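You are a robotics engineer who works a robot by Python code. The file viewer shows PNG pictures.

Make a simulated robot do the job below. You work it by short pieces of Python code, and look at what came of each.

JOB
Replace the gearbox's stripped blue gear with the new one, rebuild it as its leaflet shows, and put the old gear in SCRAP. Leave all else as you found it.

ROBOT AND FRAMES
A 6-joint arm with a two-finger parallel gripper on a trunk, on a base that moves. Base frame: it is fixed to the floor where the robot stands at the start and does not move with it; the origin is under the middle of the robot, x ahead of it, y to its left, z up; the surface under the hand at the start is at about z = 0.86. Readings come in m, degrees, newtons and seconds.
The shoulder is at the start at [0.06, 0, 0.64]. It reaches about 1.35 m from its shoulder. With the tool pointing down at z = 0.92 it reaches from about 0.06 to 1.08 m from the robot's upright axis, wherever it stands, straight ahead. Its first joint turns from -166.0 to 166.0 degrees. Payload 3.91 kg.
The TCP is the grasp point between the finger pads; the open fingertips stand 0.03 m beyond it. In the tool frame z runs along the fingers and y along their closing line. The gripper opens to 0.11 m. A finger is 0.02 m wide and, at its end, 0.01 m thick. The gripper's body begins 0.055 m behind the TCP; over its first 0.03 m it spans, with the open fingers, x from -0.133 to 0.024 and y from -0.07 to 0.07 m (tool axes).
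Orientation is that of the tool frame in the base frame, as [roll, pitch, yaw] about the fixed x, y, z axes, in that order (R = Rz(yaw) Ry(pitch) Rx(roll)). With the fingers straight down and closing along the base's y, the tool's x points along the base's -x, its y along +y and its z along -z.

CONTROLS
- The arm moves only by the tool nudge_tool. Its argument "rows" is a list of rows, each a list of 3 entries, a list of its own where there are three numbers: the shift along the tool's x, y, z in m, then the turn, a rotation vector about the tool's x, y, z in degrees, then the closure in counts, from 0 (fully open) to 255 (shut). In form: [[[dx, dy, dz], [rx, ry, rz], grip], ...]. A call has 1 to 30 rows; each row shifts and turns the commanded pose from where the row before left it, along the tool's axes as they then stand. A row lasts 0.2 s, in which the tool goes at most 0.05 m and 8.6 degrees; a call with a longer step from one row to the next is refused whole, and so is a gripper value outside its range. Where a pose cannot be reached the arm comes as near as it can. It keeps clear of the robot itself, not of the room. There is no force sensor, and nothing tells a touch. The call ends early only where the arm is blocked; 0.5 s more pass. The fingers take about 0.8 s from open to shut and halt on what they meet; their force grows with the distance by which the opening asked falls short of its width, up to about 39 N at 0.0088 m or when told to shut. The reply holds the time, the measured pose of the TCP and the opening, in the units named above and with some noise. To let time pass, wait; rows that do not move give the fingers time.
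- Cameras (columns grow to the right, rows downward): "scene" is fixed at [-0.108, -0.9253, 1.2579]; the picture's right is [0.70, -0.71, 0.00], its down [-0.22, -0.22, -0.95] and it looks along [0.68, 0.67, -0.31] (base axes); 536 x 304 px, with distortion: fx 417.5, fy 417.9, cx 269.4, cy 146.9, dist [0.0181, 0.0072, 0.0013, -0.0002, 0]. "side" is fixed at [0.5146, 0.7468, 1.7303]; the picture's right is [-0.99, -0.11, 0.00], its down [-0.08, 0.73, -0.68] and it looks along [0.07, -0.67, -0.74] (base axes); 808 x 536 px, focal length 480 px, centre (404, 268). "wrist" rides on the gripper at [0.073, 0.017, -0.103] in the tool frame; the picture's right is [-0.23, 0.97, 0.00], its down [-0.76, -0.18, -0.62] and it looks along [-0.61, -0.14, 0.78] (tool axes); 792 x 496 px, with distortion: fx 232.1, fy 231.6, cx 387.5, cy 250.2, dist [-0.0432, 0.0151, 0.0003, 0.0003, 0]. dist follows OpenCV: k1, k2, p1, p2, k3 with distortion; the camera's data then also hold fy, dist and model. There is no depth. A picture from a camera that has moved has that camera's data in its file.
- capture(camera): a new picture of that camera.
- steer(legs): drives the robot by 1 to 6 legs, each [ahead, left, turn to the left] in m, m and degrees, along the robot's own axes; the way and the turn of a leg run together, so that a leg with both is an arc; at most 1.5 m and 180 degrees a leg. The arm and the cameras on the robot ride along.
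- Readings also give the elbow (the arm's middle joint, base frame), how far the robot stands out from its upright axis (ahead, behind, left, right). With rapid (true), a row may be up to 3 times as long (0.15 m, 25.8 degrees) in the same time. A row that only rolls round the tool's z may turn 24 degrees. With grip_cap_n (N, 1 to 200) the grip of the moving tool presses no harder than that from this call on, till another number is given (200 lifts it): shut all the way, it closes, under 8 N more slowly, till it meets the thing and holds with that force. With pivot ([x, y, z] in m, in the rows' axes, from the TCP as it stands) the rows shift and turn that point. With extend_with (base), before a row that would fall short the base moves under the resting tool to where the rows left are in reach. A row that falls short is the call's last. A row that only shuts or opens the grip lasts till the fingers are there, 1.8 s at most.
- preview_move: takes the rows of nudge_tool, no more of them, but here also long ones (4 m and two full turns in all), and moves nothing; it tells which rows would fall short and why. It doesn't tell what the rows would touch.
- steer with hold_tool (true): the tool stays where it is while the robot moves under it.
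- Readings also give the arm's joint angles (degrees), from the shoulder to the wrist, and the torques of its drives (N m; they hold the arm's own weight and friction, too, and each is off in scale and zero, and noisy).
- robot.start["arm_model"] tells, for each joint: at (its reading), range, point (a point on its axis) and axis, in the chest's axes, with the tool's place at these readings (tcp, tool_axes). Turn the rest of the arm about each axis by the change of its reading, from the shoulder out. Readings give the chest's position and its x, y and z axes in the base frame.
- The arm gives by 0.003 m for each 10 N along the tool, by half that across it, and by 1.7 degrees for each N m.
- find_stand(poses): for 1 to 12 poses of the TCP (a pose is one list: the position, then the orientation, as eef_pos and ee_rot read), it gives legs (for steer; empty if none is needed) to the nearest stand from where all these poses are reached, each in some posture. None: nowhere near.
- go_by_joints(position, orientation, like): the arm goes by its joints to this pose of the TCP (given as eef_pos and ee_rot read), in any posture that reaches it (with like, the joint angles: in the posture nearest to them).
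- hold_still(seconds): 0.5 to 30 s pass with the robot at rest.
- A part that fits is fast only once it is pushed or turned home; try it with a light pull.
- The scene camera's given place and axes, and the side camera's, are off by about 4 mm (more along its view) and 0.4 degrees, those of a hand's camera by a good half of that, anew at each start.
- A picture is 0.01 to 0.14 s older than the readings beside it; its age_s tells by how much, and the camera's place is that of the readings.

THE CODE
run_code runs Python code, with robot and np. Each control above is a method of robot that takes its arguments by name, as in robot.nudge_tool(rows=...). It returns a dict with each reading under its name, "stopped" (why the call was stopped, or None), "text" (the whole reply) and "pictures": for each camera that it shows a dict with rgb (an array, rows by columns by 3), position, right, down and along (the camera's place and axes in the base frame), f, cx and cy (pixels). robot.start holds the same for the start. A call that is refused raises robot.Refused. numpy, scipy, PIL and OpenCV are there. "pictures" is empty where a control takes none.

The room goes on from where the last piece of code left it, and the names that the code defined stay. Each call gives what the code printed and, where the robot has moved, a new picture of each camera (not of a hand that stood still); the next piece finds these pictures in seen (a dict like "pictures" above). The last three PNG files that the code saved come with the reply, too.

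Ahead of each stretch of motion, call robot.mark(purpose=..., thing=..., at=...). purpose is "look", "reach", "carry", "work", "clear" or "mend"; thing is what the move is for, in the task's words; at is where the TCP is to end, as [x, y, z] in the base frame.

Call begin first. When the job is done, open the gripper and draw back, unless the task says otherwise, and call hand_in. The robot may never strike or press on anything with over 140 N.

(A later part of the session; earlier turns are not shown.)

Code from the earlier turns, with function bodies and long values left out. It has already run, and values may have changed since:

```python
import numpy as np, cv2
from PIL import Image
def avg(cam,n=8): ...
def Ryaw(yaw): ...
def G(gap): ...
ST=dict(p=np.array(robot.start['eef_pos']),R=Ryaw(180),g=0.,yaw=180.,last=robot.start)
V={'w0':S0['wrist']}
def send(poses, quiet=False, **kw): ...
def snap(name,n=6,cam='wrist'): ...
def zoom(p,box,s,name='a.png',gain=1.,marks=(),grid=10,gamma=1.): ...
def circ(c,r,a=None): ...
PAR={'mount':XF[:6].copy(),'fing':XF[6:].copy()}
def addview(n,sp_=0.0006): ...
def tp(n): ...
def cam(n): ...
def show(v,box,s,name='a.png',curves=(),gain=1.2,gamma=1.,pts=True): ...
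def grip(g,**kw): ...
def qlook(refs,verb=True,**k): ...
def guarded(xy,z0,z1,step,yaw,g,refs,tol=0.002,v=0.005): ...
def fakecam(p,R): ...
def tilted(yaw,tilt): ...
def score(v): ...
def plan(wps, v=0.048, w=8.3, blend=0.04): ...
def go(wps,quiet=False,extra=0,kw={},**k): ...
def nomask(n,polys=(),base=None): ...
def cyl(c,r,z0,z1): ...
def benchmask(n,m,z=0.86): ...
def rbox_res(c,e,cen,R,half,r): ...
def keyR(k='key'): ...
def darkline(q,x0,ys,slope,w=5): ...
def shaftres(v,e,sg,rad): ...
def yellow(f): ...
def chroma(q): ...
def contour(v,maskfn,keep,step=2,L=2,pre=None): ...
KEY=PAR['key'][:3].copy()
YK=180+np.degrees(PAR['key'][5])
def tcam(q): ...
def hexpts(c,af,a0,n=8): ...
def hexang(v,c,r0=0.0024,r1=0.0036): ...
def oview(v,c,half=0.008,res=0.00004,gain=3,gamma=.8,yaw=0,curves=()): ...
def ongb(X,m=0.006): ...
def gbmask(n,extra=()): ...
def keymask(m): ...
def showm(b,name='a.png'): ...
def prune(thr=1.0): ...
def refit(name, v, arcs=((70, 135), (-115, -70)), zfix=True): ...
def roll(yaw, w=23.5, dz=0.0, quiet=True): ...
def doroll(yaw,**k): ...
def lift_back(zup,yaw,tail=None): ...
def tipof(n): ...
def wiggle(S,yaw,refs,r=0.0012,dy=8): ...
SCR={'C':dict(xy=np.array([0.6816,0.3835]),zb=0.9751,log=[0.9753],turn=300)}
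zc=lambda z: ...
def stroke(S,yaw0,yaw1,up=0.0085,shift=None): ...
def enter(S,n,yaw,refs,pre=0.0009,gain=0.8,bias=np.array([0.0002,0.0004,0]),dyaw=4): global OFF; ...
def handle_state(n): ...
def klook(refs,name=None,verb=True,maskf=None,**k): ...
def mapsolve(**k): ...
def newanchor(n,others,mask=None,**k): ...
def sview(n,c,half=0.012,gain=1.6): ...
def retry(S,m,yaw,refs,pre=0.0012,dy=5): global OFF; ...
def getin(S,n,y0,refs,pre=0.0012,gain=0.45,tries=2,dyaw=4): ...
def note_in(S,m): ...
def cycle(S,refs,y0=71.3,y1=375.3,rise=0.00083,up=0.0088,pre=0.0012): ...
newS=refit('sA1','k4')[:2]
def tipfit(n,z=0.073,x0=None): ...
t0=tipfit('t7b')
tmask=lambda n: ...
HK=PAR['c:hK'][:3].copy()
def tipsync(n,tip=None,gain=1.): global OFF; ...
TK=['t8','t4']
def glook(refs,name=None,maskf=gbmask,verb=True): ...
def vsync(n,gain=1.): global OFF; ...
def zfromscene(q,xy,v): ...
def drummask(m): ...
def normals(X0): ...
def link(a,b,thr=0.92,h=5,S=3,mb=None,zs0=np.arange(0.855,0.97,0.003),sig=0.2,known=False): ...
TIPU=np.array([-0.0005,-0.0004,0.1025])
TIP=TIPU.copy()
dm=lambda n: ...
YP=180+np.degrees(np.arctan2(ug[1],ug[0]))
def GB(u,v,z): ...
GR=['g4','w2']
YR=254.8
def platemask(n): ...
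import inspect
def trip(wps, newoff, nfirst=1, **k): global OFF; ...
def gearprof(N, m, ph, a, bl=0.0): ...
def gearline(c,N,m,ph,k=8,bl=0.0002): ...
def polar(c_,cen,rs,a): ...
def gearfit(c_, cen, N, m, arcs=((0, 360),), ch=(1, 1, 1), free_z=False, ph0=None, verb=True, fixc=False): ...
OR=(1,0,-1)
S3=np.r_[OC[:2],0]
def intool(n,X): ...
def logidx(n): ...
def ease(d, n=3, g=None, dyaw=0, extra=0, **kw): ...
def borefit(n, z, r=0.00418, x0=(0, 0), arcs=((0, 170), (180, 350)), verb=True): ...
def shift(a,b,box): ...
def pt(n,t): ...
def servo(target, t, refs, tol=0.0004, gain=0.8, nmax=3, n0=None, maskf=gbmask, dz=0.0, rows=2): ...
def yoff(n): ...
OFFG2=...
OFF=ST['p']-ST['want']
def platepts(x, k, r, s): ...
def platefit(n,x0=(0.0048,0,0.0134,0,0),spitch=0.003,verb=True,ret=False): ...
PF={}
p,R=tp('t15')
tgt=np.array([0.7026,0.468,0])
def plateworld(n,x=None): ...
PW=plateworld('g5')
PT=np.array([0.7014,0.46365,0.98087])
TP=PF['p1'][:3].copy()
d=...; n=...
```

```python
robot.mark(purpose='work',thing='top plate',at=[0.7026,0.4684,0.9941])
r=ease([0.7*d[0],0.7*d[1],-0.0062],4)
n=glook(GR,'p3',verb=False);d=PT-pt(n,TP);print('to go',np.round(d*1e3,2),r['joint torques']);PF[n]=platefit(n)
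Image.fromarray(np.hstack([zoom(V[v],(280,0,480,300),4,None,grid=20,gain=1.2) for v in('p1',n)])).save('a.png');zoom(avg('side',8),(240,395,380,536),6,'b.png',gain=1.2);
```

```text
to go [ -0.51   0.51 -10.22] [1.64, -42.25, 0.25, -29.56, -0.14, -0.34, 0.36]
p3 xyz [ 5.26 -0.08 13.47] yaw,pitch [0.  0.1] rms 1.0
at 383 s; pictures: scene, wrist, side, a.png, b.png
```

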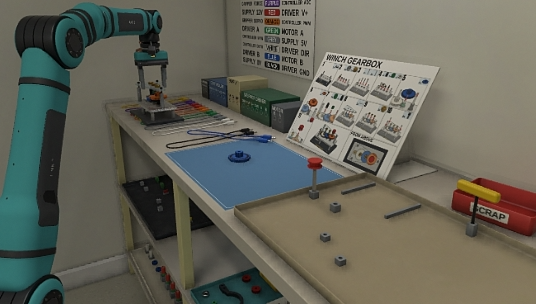

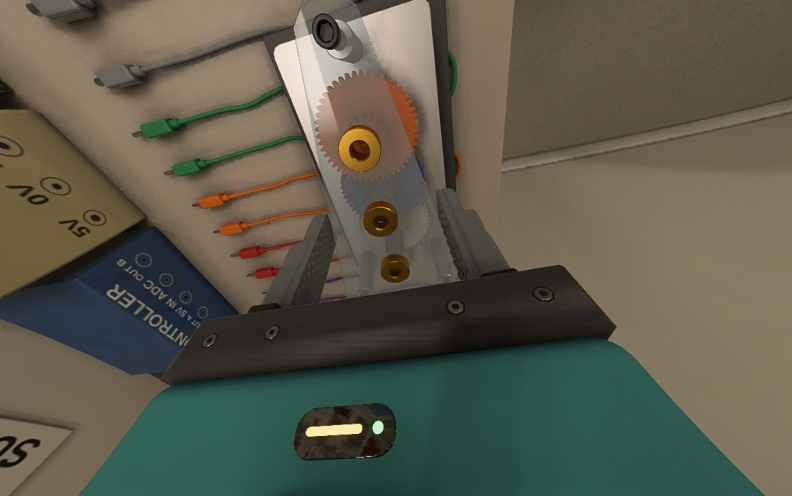

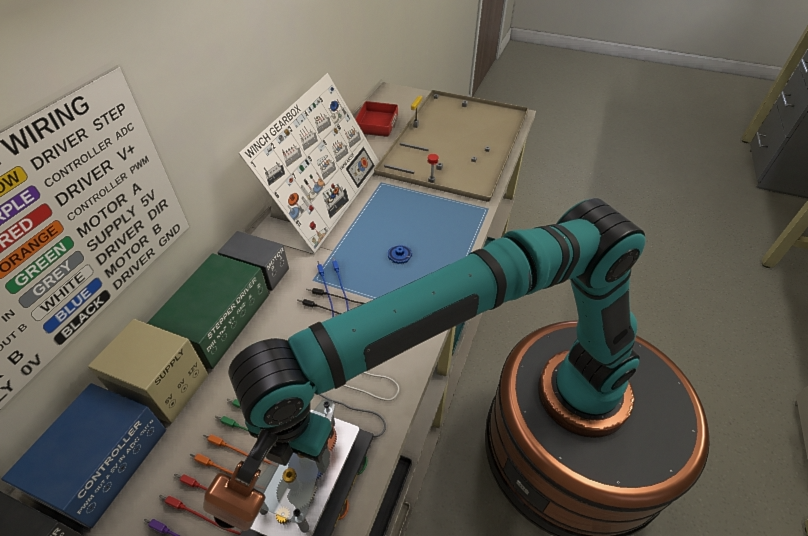

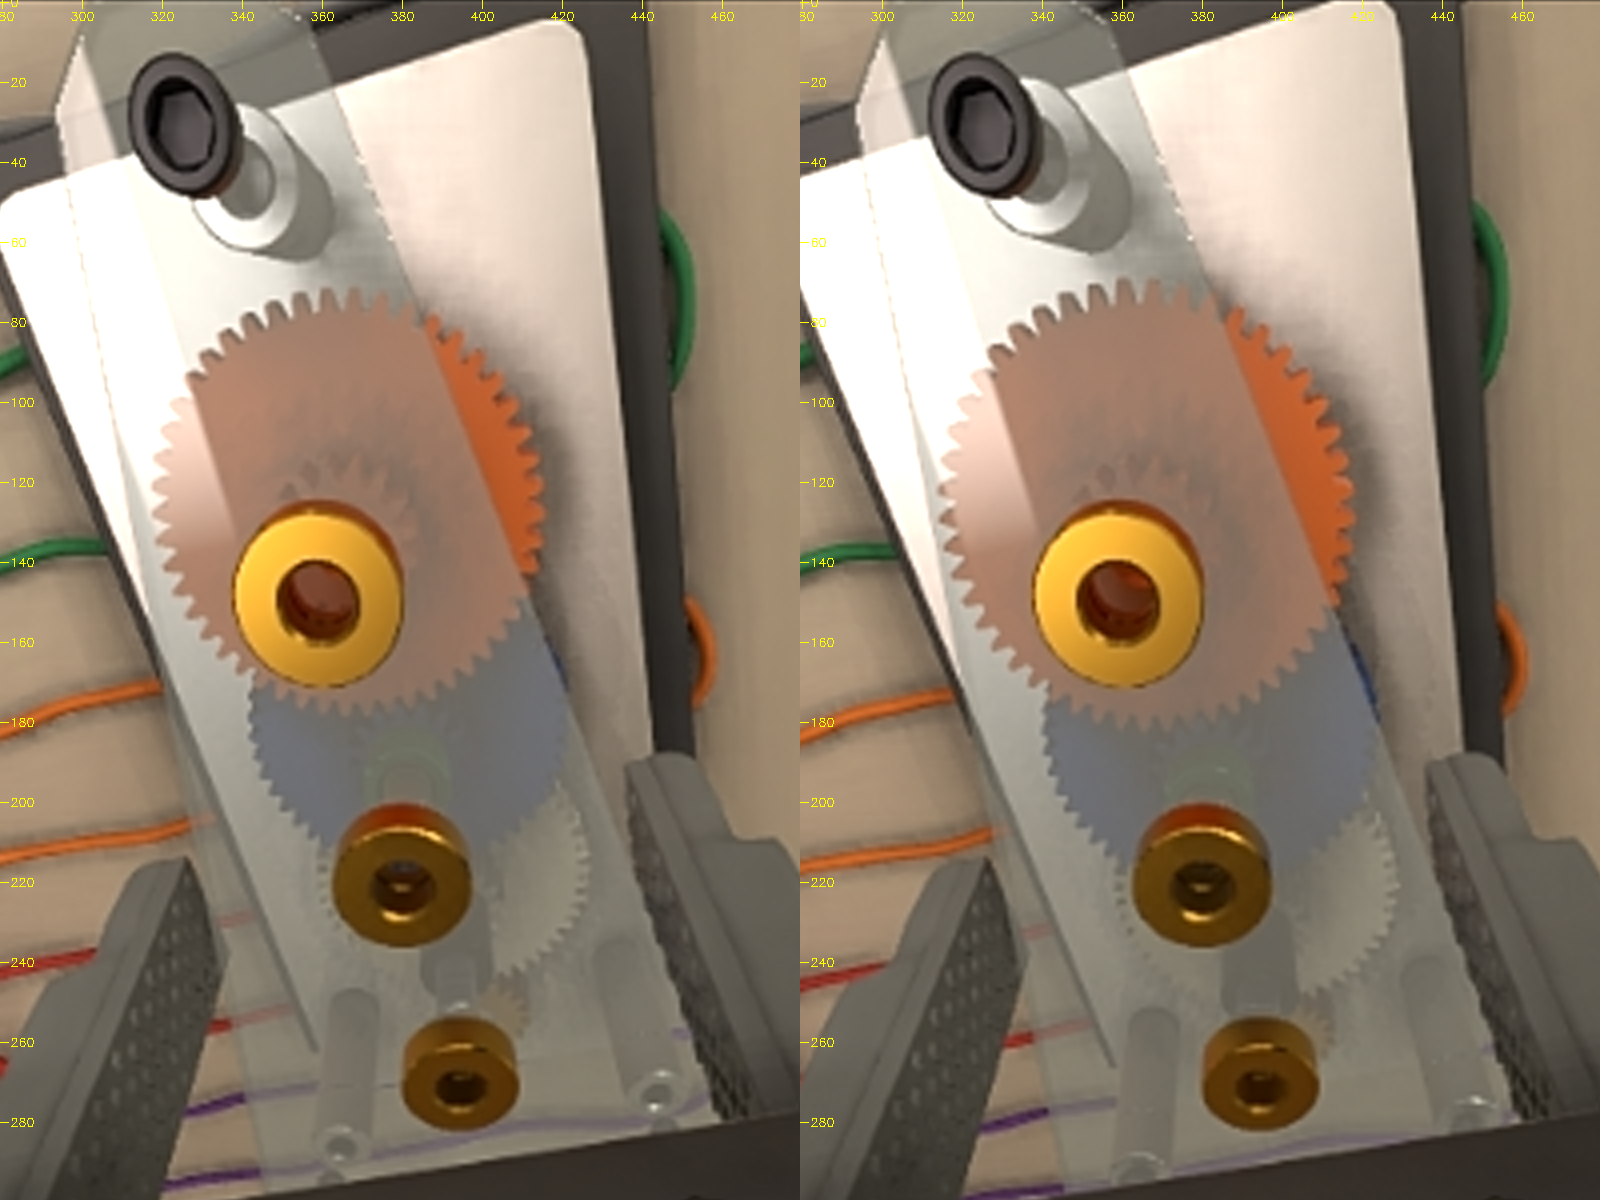

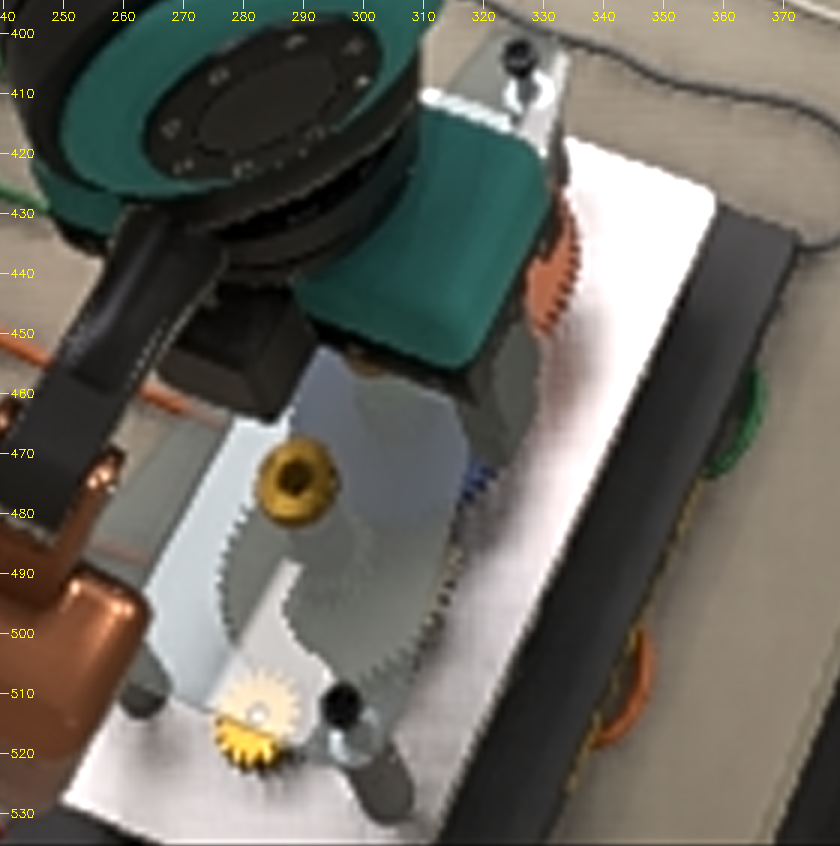

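```python
p0=ST['p'].copy();R0=ST['R'];dl=np.array([0.7*d[0],0.7*d[1],0])
r=send([(p0+dl*min(1,(i+1)/2)+[0,0,z],R0,255) for i,z in enumerate([-0.0015,-0.0035,-0.006,-0.008,-0.0097,-0.0108])],quiet=True)
n=glook(GR,'p4',verb=False);d=PT-pt(n,TP);print('to go',np.round(d*1e3,2),r['joint torques']);PF[n]=platefit(n);print(np.round((plateworld(n)-PW)*1e3,2))
Image.fromarray(np.hstack([zoom(V[v],(280,0,480,300),4,None,grid=20,gain=1.2) for v in('g5',n)])).save('a.png');zoom(avg('side',8),(240,395,380,536),6,'b.png',gain=1.2);
```

```text
to go [ 0.32 -0.16 -0.45] [2.07, -42.26, 0.02, -28.8, -0.07, -0.47, 0.34]
p4 xyz [ 5.19 -0.08 13.51] yaw,pitch [-0.    0.14] rms 0.93
[[-0.31  0.64  0.57]
 [-0.27  0.63  0.45]
 [-0.24  0.62  0.32]]
at 384 s; pictures: scene, wrist, side, a.png, b.png
```

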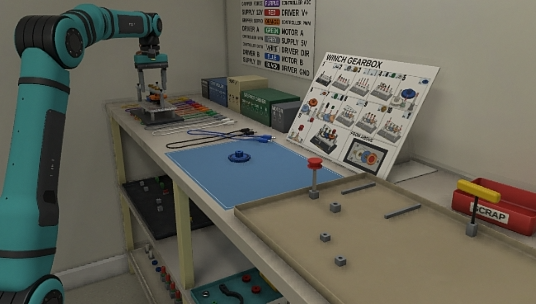

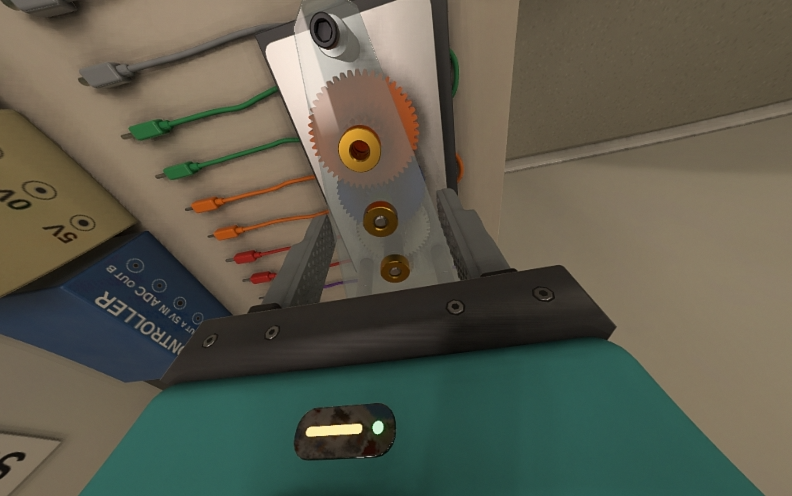

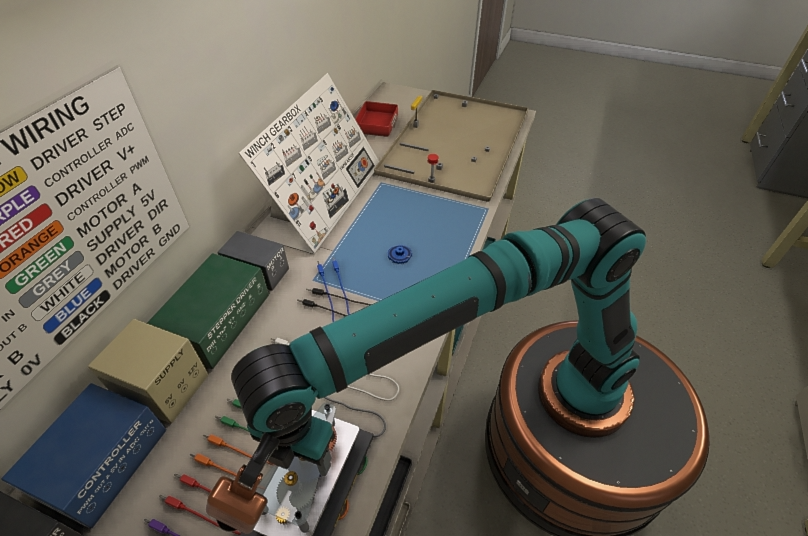

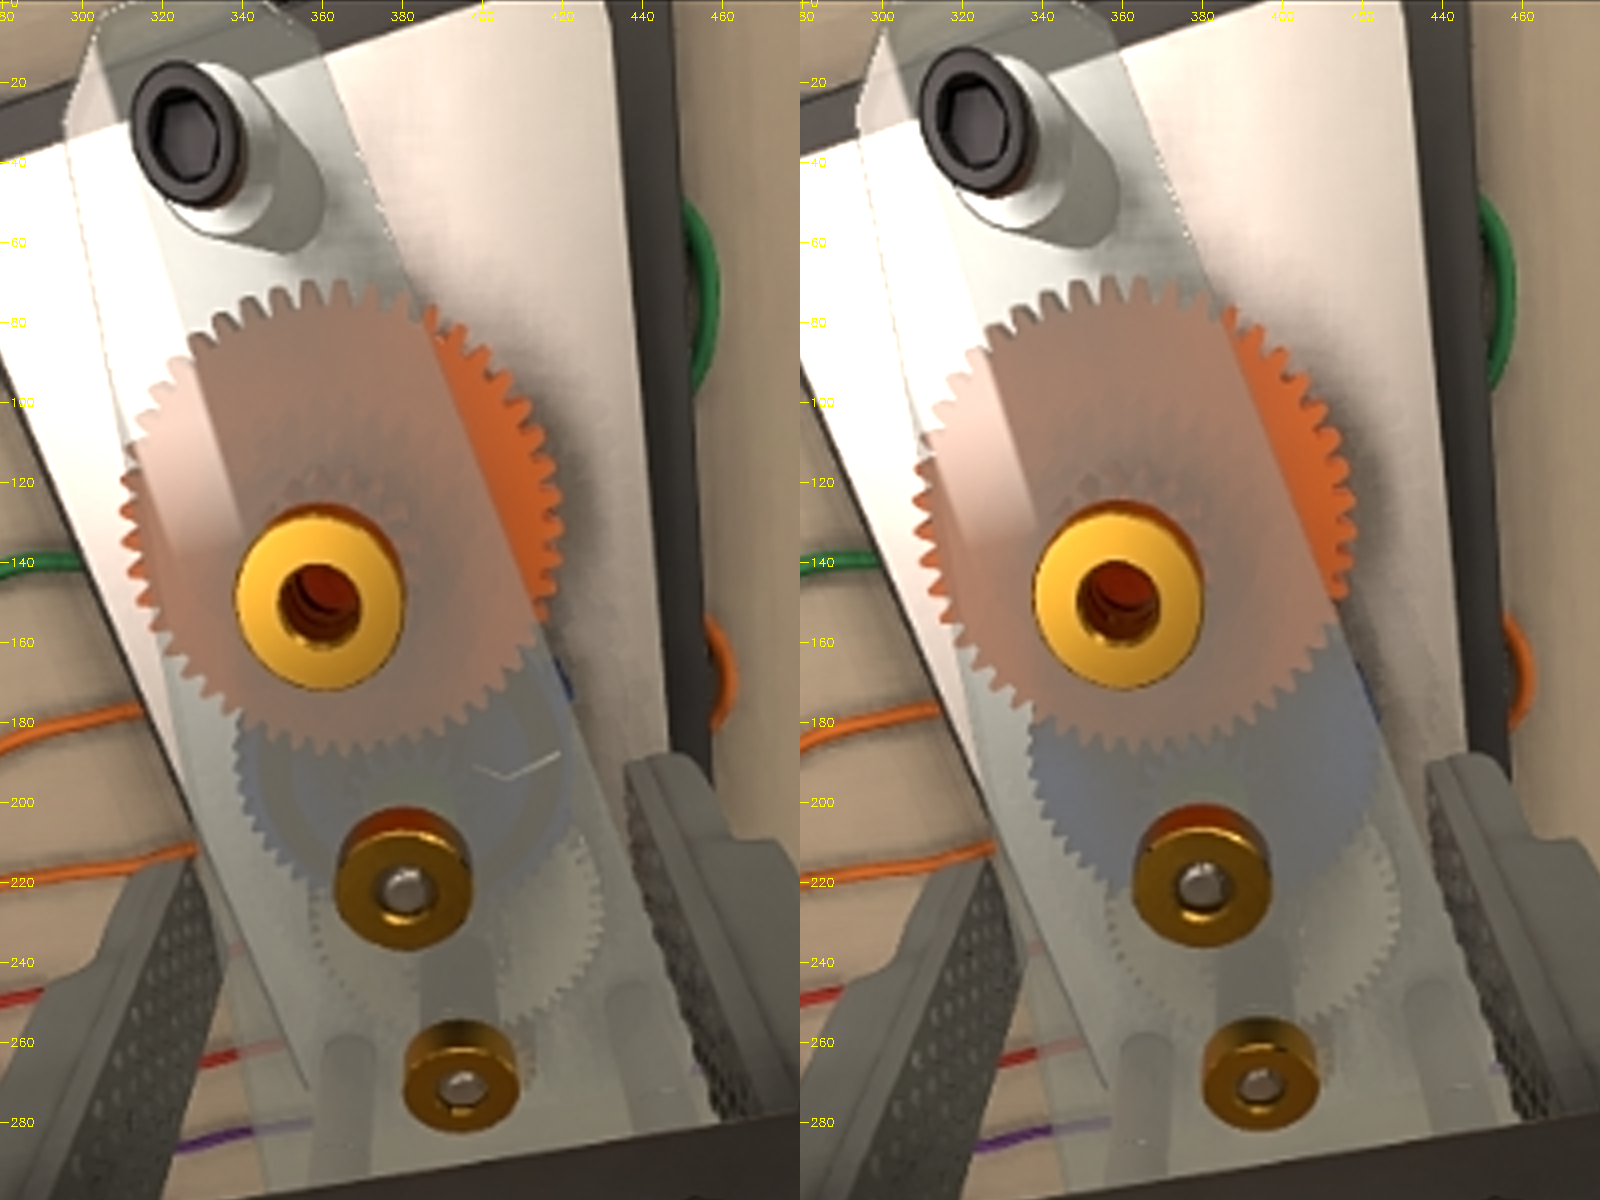

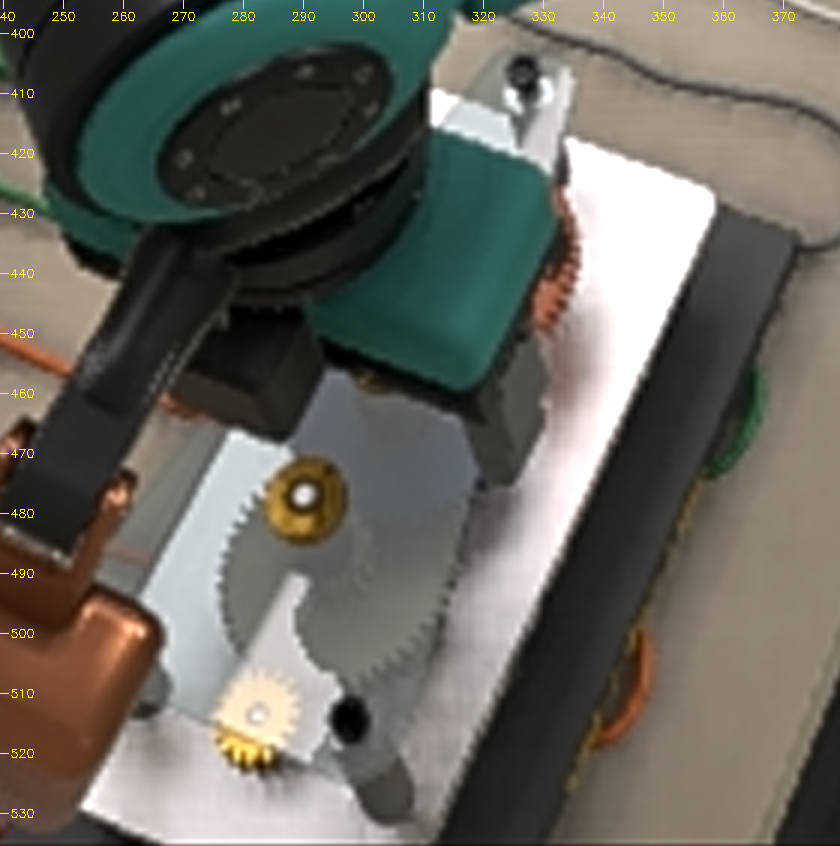

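```python
r=ease([0.0002,-0.0001,-0.0009],1);print(r['joint torques'])
robot.mark(purpose='clear',thing='top plate',at=[0.7026,0.4684,1.06])
grip(G(0.09))
n=glook(GR,'p5');V[n].update({k:v for k,v in avg('wrist',12).items() if k in('rgb','f32')})
PF[n]=platefit(n);print(np.round((plateworld(n)-PW)*1e3,2))
PF['v83']=platefit('v83');print(np.round((plateworld('v83')-PW)*1e3,2))
gearfit(cam(n),S3+[0,0,0.9515],48,0.00124,ch=OR,arcs=((180,360),));gearfit(cam('v83'),S3+[0,0,0.9515],48,0.00124,ch=OR,arcs=((180,360),))
Image.fromarray(np.hstack([zoom(V[v],(280,0,480,300),4,None,grid=20,gain=1.2) for v in('v83',n)])).save('a.png')
```

```text
[1.08, -40.23, -0.53, -27.81, -0.14, -0.59, 0.32]
grip 46.0 gap 0.0899 t 385.0 [0.7036, 0.4686, 0.9944] [0.9, -40.52, -0.67, -28.73, -0.04, -0.26, 0.42]
p5 [76, 53] tcp [703.  468.  992.6] miss [  0.4  -0.  -21.4] corr [-1.  -0.4 -0.2] rot [ 0.06 -0.03 -0.07] yaw 255.9 tq [-28.73, -0.04, -0.26, 0.42] gap 0.0899
p5 xyz [ 4.21  0.46 12.14] yaw,pitch [-0.01  0.2 ] rms 0.97
[[ 0.17  0.8  -0.56]
 [ 0.16  0.81 -0.42]
 [ 0.14  0.81 -0.29]]
v83 xyz [ 5.59  0.51 12.74] yaw,pitch [0.05 0.01] rms 1.09
[[-0.17 -0.02  0.3 ]
 [-0.17 -0.02  0.31]
 [-0.18 -0.02  0.33]]
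cen [691.31 424.9  951.5 ] phase 6.61 mad mm 0.03 amp 8.6
cen [691.07 424.97 951.5 ] phase 0.63 mad mm 0.02 amp 7.6
at 385 s; pictures: scene, wrist, side, a.png
```

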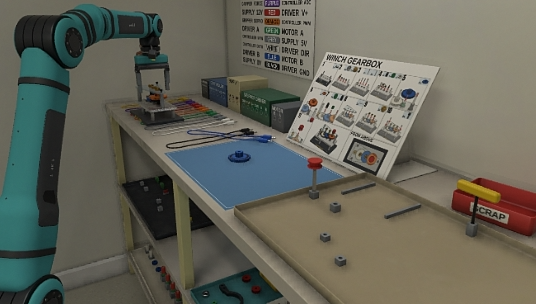

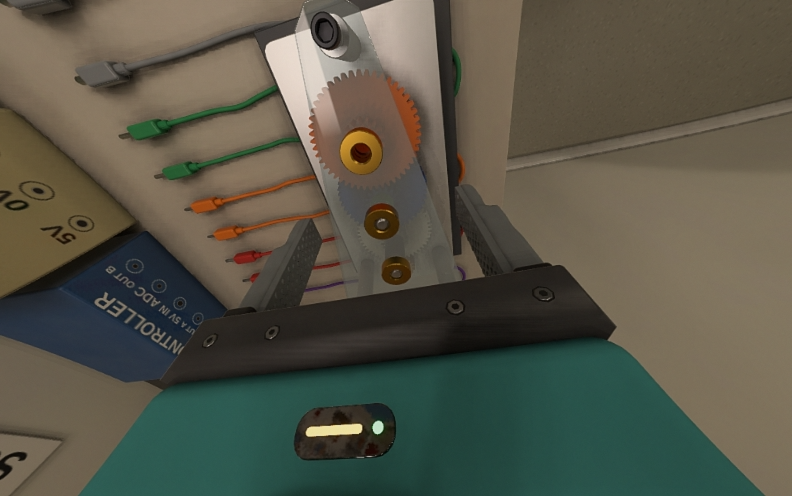

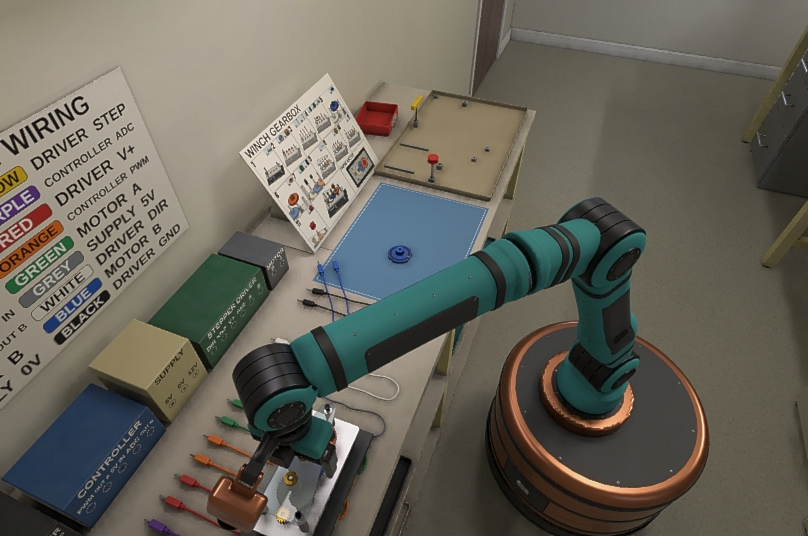

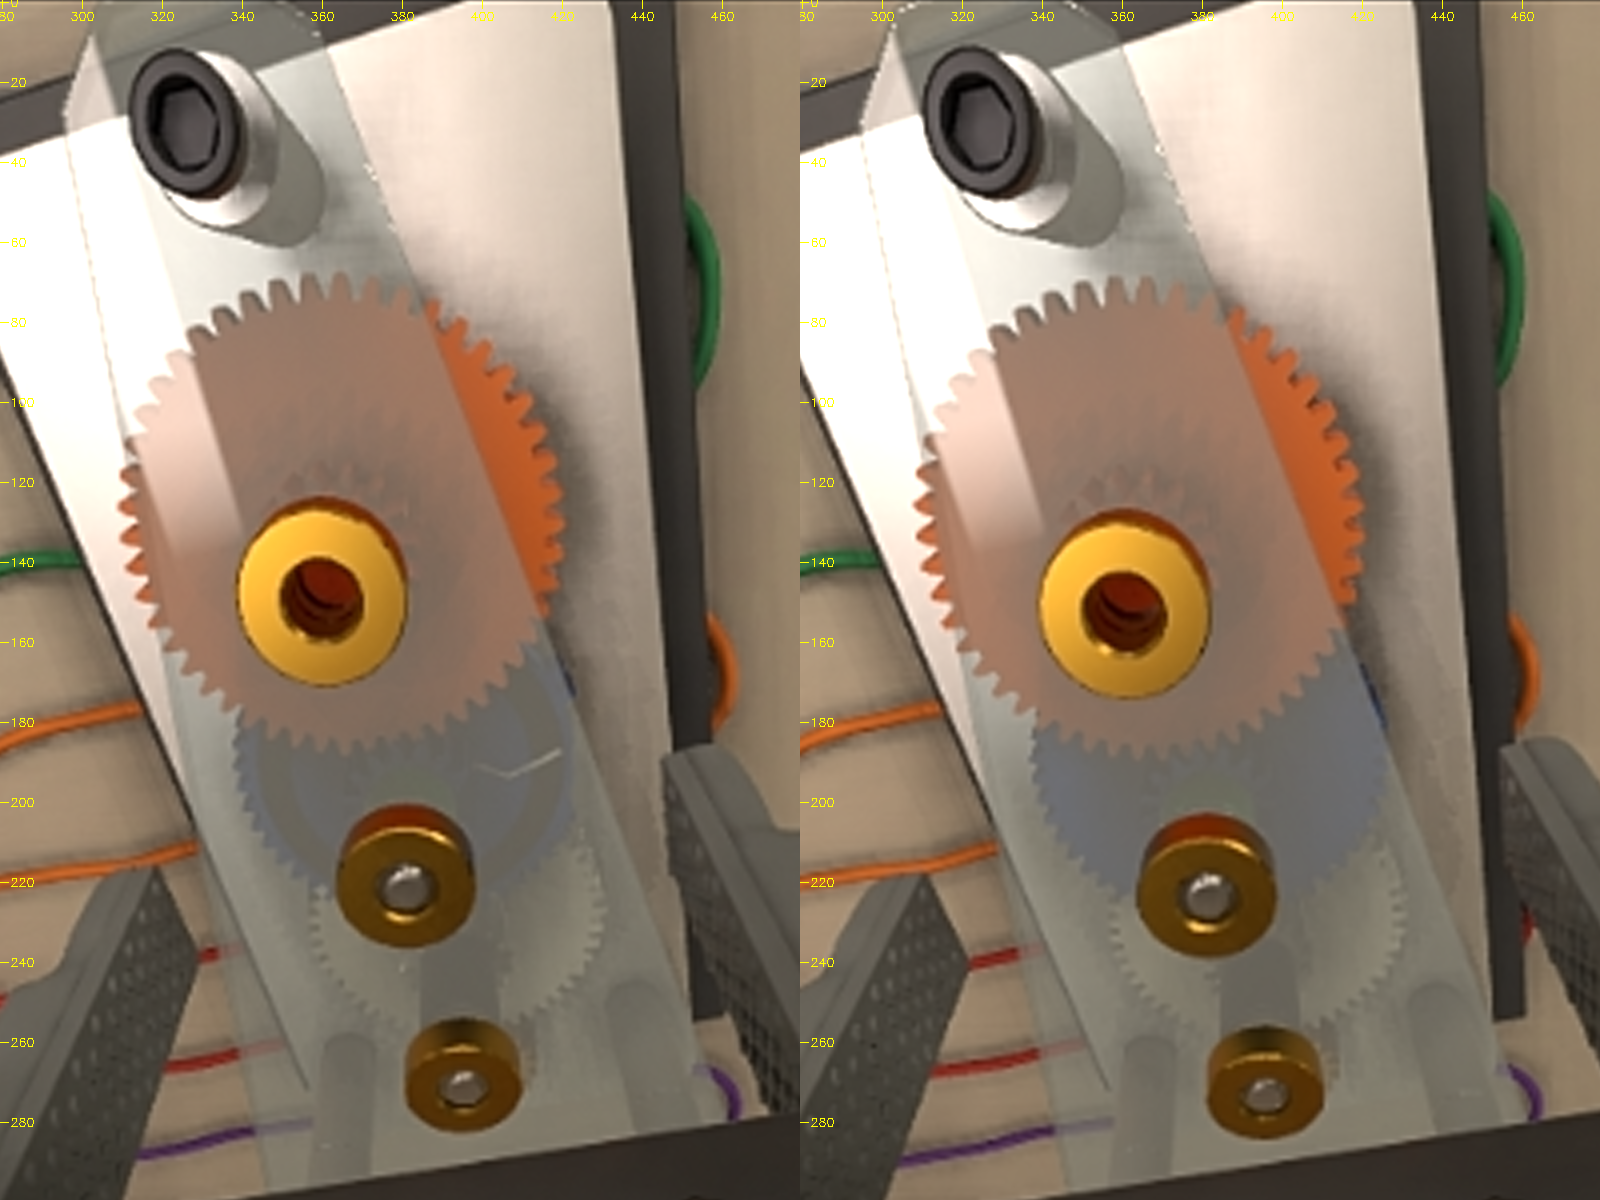

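```python
for n in['t3','t4','t5','t6','t7','t7b','t8','v73','v74','v75']:
    q=V[n];print(n,q['eef'],q['rot'],q['gap'],np.round(q['cmd'],4),np.round(tp(n)[0],4) if 'v:'+n in PAR else None)
print(KEY,YK,HK,t0 if np.ndim(t0) else 't0 scalar',TIP,TIPU)
for k in 'CBA':print(k,SCR[k])
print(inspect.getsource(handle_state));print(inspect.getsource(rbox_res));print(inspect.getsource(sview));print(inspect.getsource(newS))
Image.fromarray(np.vstack([np.hstack([zoom(V[v],(250,100,520,330),2,None,grid=50,gain=1.3) for v in vv]) for vv in(('t4','t5','t6'),('t7','t7b','v75'))])).save('a.png')
```

```text
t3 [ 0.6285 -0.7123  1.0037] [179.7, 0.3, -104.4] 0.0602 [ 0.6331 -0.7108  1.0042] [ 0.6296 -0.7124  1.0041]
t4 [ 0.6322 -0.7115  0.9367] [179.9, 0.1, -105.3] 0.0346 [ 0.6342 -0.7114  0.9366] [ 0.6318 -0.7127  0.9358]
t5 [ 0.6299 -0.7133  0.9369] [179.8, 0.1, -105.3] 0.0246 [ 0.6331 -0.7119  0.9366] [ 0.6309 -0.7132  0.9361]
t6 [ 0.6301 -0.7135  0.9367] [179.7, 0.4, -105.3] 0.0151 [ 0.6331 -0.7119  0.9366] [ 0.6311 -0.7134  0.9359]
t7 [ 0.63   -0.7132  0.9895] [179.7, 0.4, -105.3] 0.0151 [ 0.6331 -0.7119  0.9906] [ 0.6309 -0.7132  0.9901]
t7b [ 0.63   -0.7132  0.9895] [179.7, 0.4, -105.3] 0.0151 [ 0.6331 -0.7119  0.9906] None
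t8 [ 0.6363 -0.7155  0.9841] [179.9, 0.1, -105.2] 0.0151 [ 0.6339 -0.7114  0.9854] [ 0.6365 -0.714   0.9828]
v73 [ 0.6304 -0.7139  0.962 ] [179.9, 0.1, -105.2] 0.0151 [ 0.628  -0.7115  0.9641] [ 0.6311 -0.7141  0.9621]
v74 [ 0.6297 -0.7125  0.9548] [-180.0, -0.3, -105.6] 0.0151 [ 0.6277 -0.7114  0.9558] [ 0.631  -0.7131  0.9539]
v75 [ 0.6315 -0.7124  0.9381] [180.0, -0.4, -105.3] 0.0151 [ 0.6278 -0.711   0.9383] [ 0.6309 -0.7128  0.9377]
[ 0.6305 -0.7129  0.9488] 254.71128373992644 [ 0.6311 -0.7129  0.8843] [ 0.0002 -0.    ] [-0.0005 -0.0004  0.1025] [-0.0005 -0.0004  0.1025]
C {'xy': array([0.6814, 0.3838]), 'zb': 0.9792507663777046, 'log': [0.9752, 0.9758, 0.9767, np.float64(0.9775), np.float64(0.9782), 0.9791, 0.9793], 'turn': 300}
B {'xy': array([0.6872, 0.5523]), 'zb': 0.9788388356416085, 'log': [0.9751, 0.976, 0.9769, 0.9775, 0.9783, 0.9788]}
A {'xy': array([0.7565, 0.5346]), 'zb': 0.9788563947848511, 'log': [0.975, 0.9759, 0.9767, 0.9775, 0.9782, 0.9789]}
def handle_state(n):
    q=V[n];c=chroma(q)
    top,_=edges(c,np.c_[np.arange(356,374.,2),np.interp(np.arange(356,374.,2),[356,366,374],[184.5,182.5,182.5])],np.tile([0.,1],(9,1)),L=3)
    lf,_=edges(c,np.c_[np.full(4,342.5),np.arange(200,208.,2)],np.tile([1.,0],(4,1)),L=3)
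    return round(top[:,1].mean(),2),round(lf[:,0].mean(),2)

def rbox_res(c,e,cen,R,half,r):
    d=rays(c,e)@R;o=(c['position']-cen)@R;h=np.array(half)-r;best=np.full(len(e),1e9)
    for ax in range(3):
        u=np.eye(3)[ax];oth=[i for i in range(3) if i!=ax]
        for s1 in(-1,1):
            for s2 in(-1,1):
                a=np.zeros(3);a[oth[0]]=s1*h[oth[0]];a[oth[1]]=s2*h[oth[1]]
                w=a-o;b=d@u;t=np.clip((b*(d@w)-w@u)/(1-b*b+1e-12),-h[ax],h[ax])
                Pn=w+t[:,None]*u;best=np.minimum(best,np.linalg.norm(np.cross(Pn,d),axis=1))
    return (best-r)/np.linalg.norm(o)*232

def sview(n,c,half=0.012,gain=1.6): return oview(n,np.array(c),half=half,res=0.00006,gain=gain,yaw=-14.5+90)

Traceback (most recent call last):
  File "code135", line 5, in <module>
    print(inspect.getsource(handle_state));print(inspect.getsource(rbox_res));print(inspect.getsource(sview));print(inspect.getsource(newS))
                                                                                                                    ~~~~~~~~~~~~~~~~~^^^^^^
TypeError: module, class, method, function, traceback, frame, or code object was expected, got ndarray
at 385 s; pictures: none, as the robot has not moved
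```

```python
def keybox(c,yaw,half=(0.036,0.0078,0.008)):
    Rm=Ryaw(yaw);P=[]
    for t in np.linspace(-1,1,12):
        for s1 in(-1,1):
            for s2 in(-1,1): P.append([t*half[0],s1*half[1],s2*half[2]])
    return np.array(c)+np.array(P)@Rm.T
ln_=np.linspace(0.884,0.94,15)
cv_=[keybox(KEY,YK),np.c_[np.full(15,0.6311),np.full(15,-0.7129),ln_],circ(HK,0.0033)]
Image.fromarray(np.hstack([show('n1',(110,170,300,340),4,None,curves=cv_,gain=1.3,pts=False),show('t3',(290,110,480,280),4,None,curves=cv_,gain=1.3,pts=False)])).save('b.png')
Image.fromarray(np.vstack([np.hstack([zoom(V[v],(250,100,520,330),2,None,grid=50,gain=1.3) for v in vv]) for vv in(('t4','t5','t6'),('t7','t7b','v75'))])).save('a.png')
```

```text
at 385 s; pictures: b.png, a.png
```

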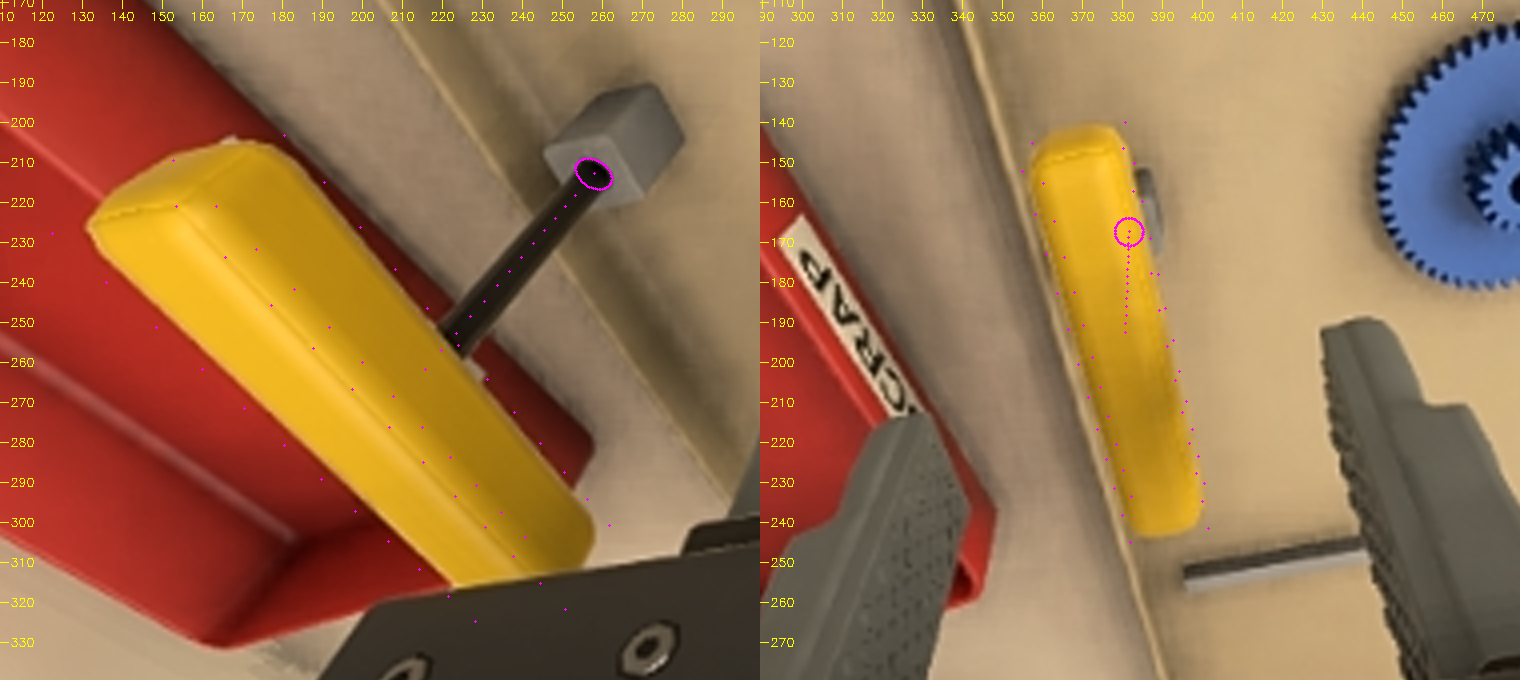

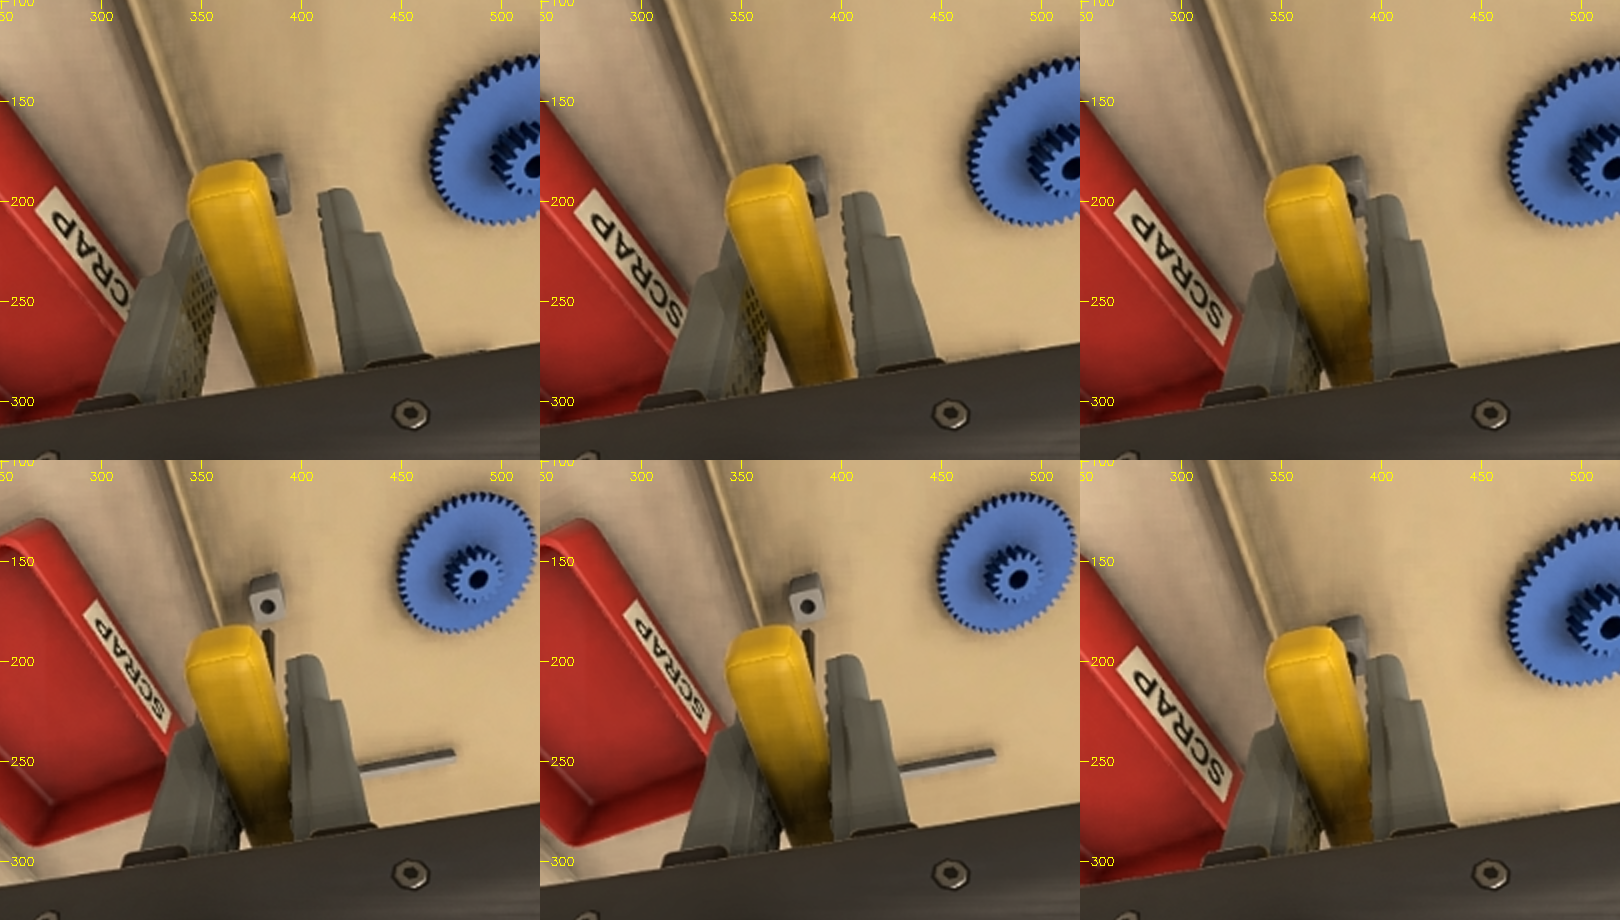

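```python
robot.mark(purpose='reach',thing='hex key',at=[0.6311,-0.7129,0.936])
ST['want']=tp('p5')[0];OFF=ST['p']-ST['want'];K0=np.array([0.6311,-0.7129,0]);YK=254.7
OFFT=np.array([-0.0015,0.002,0.001])
trip([(ST['want']+[0,0,0.08],YP,G(0.09),0.035),(np.array([0.64,-0.1,1.08]),YK,G(0.045)),(K0+[0,0,1.06],YK),(K0+[0,0,0.96],YK,None,0.03),(K0+[0,0,0.9365],YK,G(0.036),0.01)],OFFT,blend=0.05)
TIP=np.array([0,0,0.073])
n=glook(TK,'t18',maskf=tmask)
Image.fromarray(np.hstack([zoom(V[v],(300,130,480,310),4,None,grid=20,gain=1.3) for v in('t4',n)])).save('a.png')
S4s=avg('side',16);zoom(S4s,(240,395,380,536),7,'b.png',gain=1.2);
```

```text
t 394.2 pos [0.6307, -0.7131, 0.9372] want [ 0.6311 -0.7129  0.9365] gap 0.0361 stopped None tq [1.52, -51.99, -0.27, -27.82, 0.06, -0.14, 0.2]
t18 [20, 29] tcp [ 630.8 -712.9  936.4] miss [-0.3  0.  -0.1] corr [-0.2  0.  -0.4] rot [-0.2  -0.05  0.17] yaw 254.7 tq [-27.82, 0.06, -0.14, 0.2] gap 0.0361
at 394 s; pictures: scene, wrist, side, a.png, b.png
```

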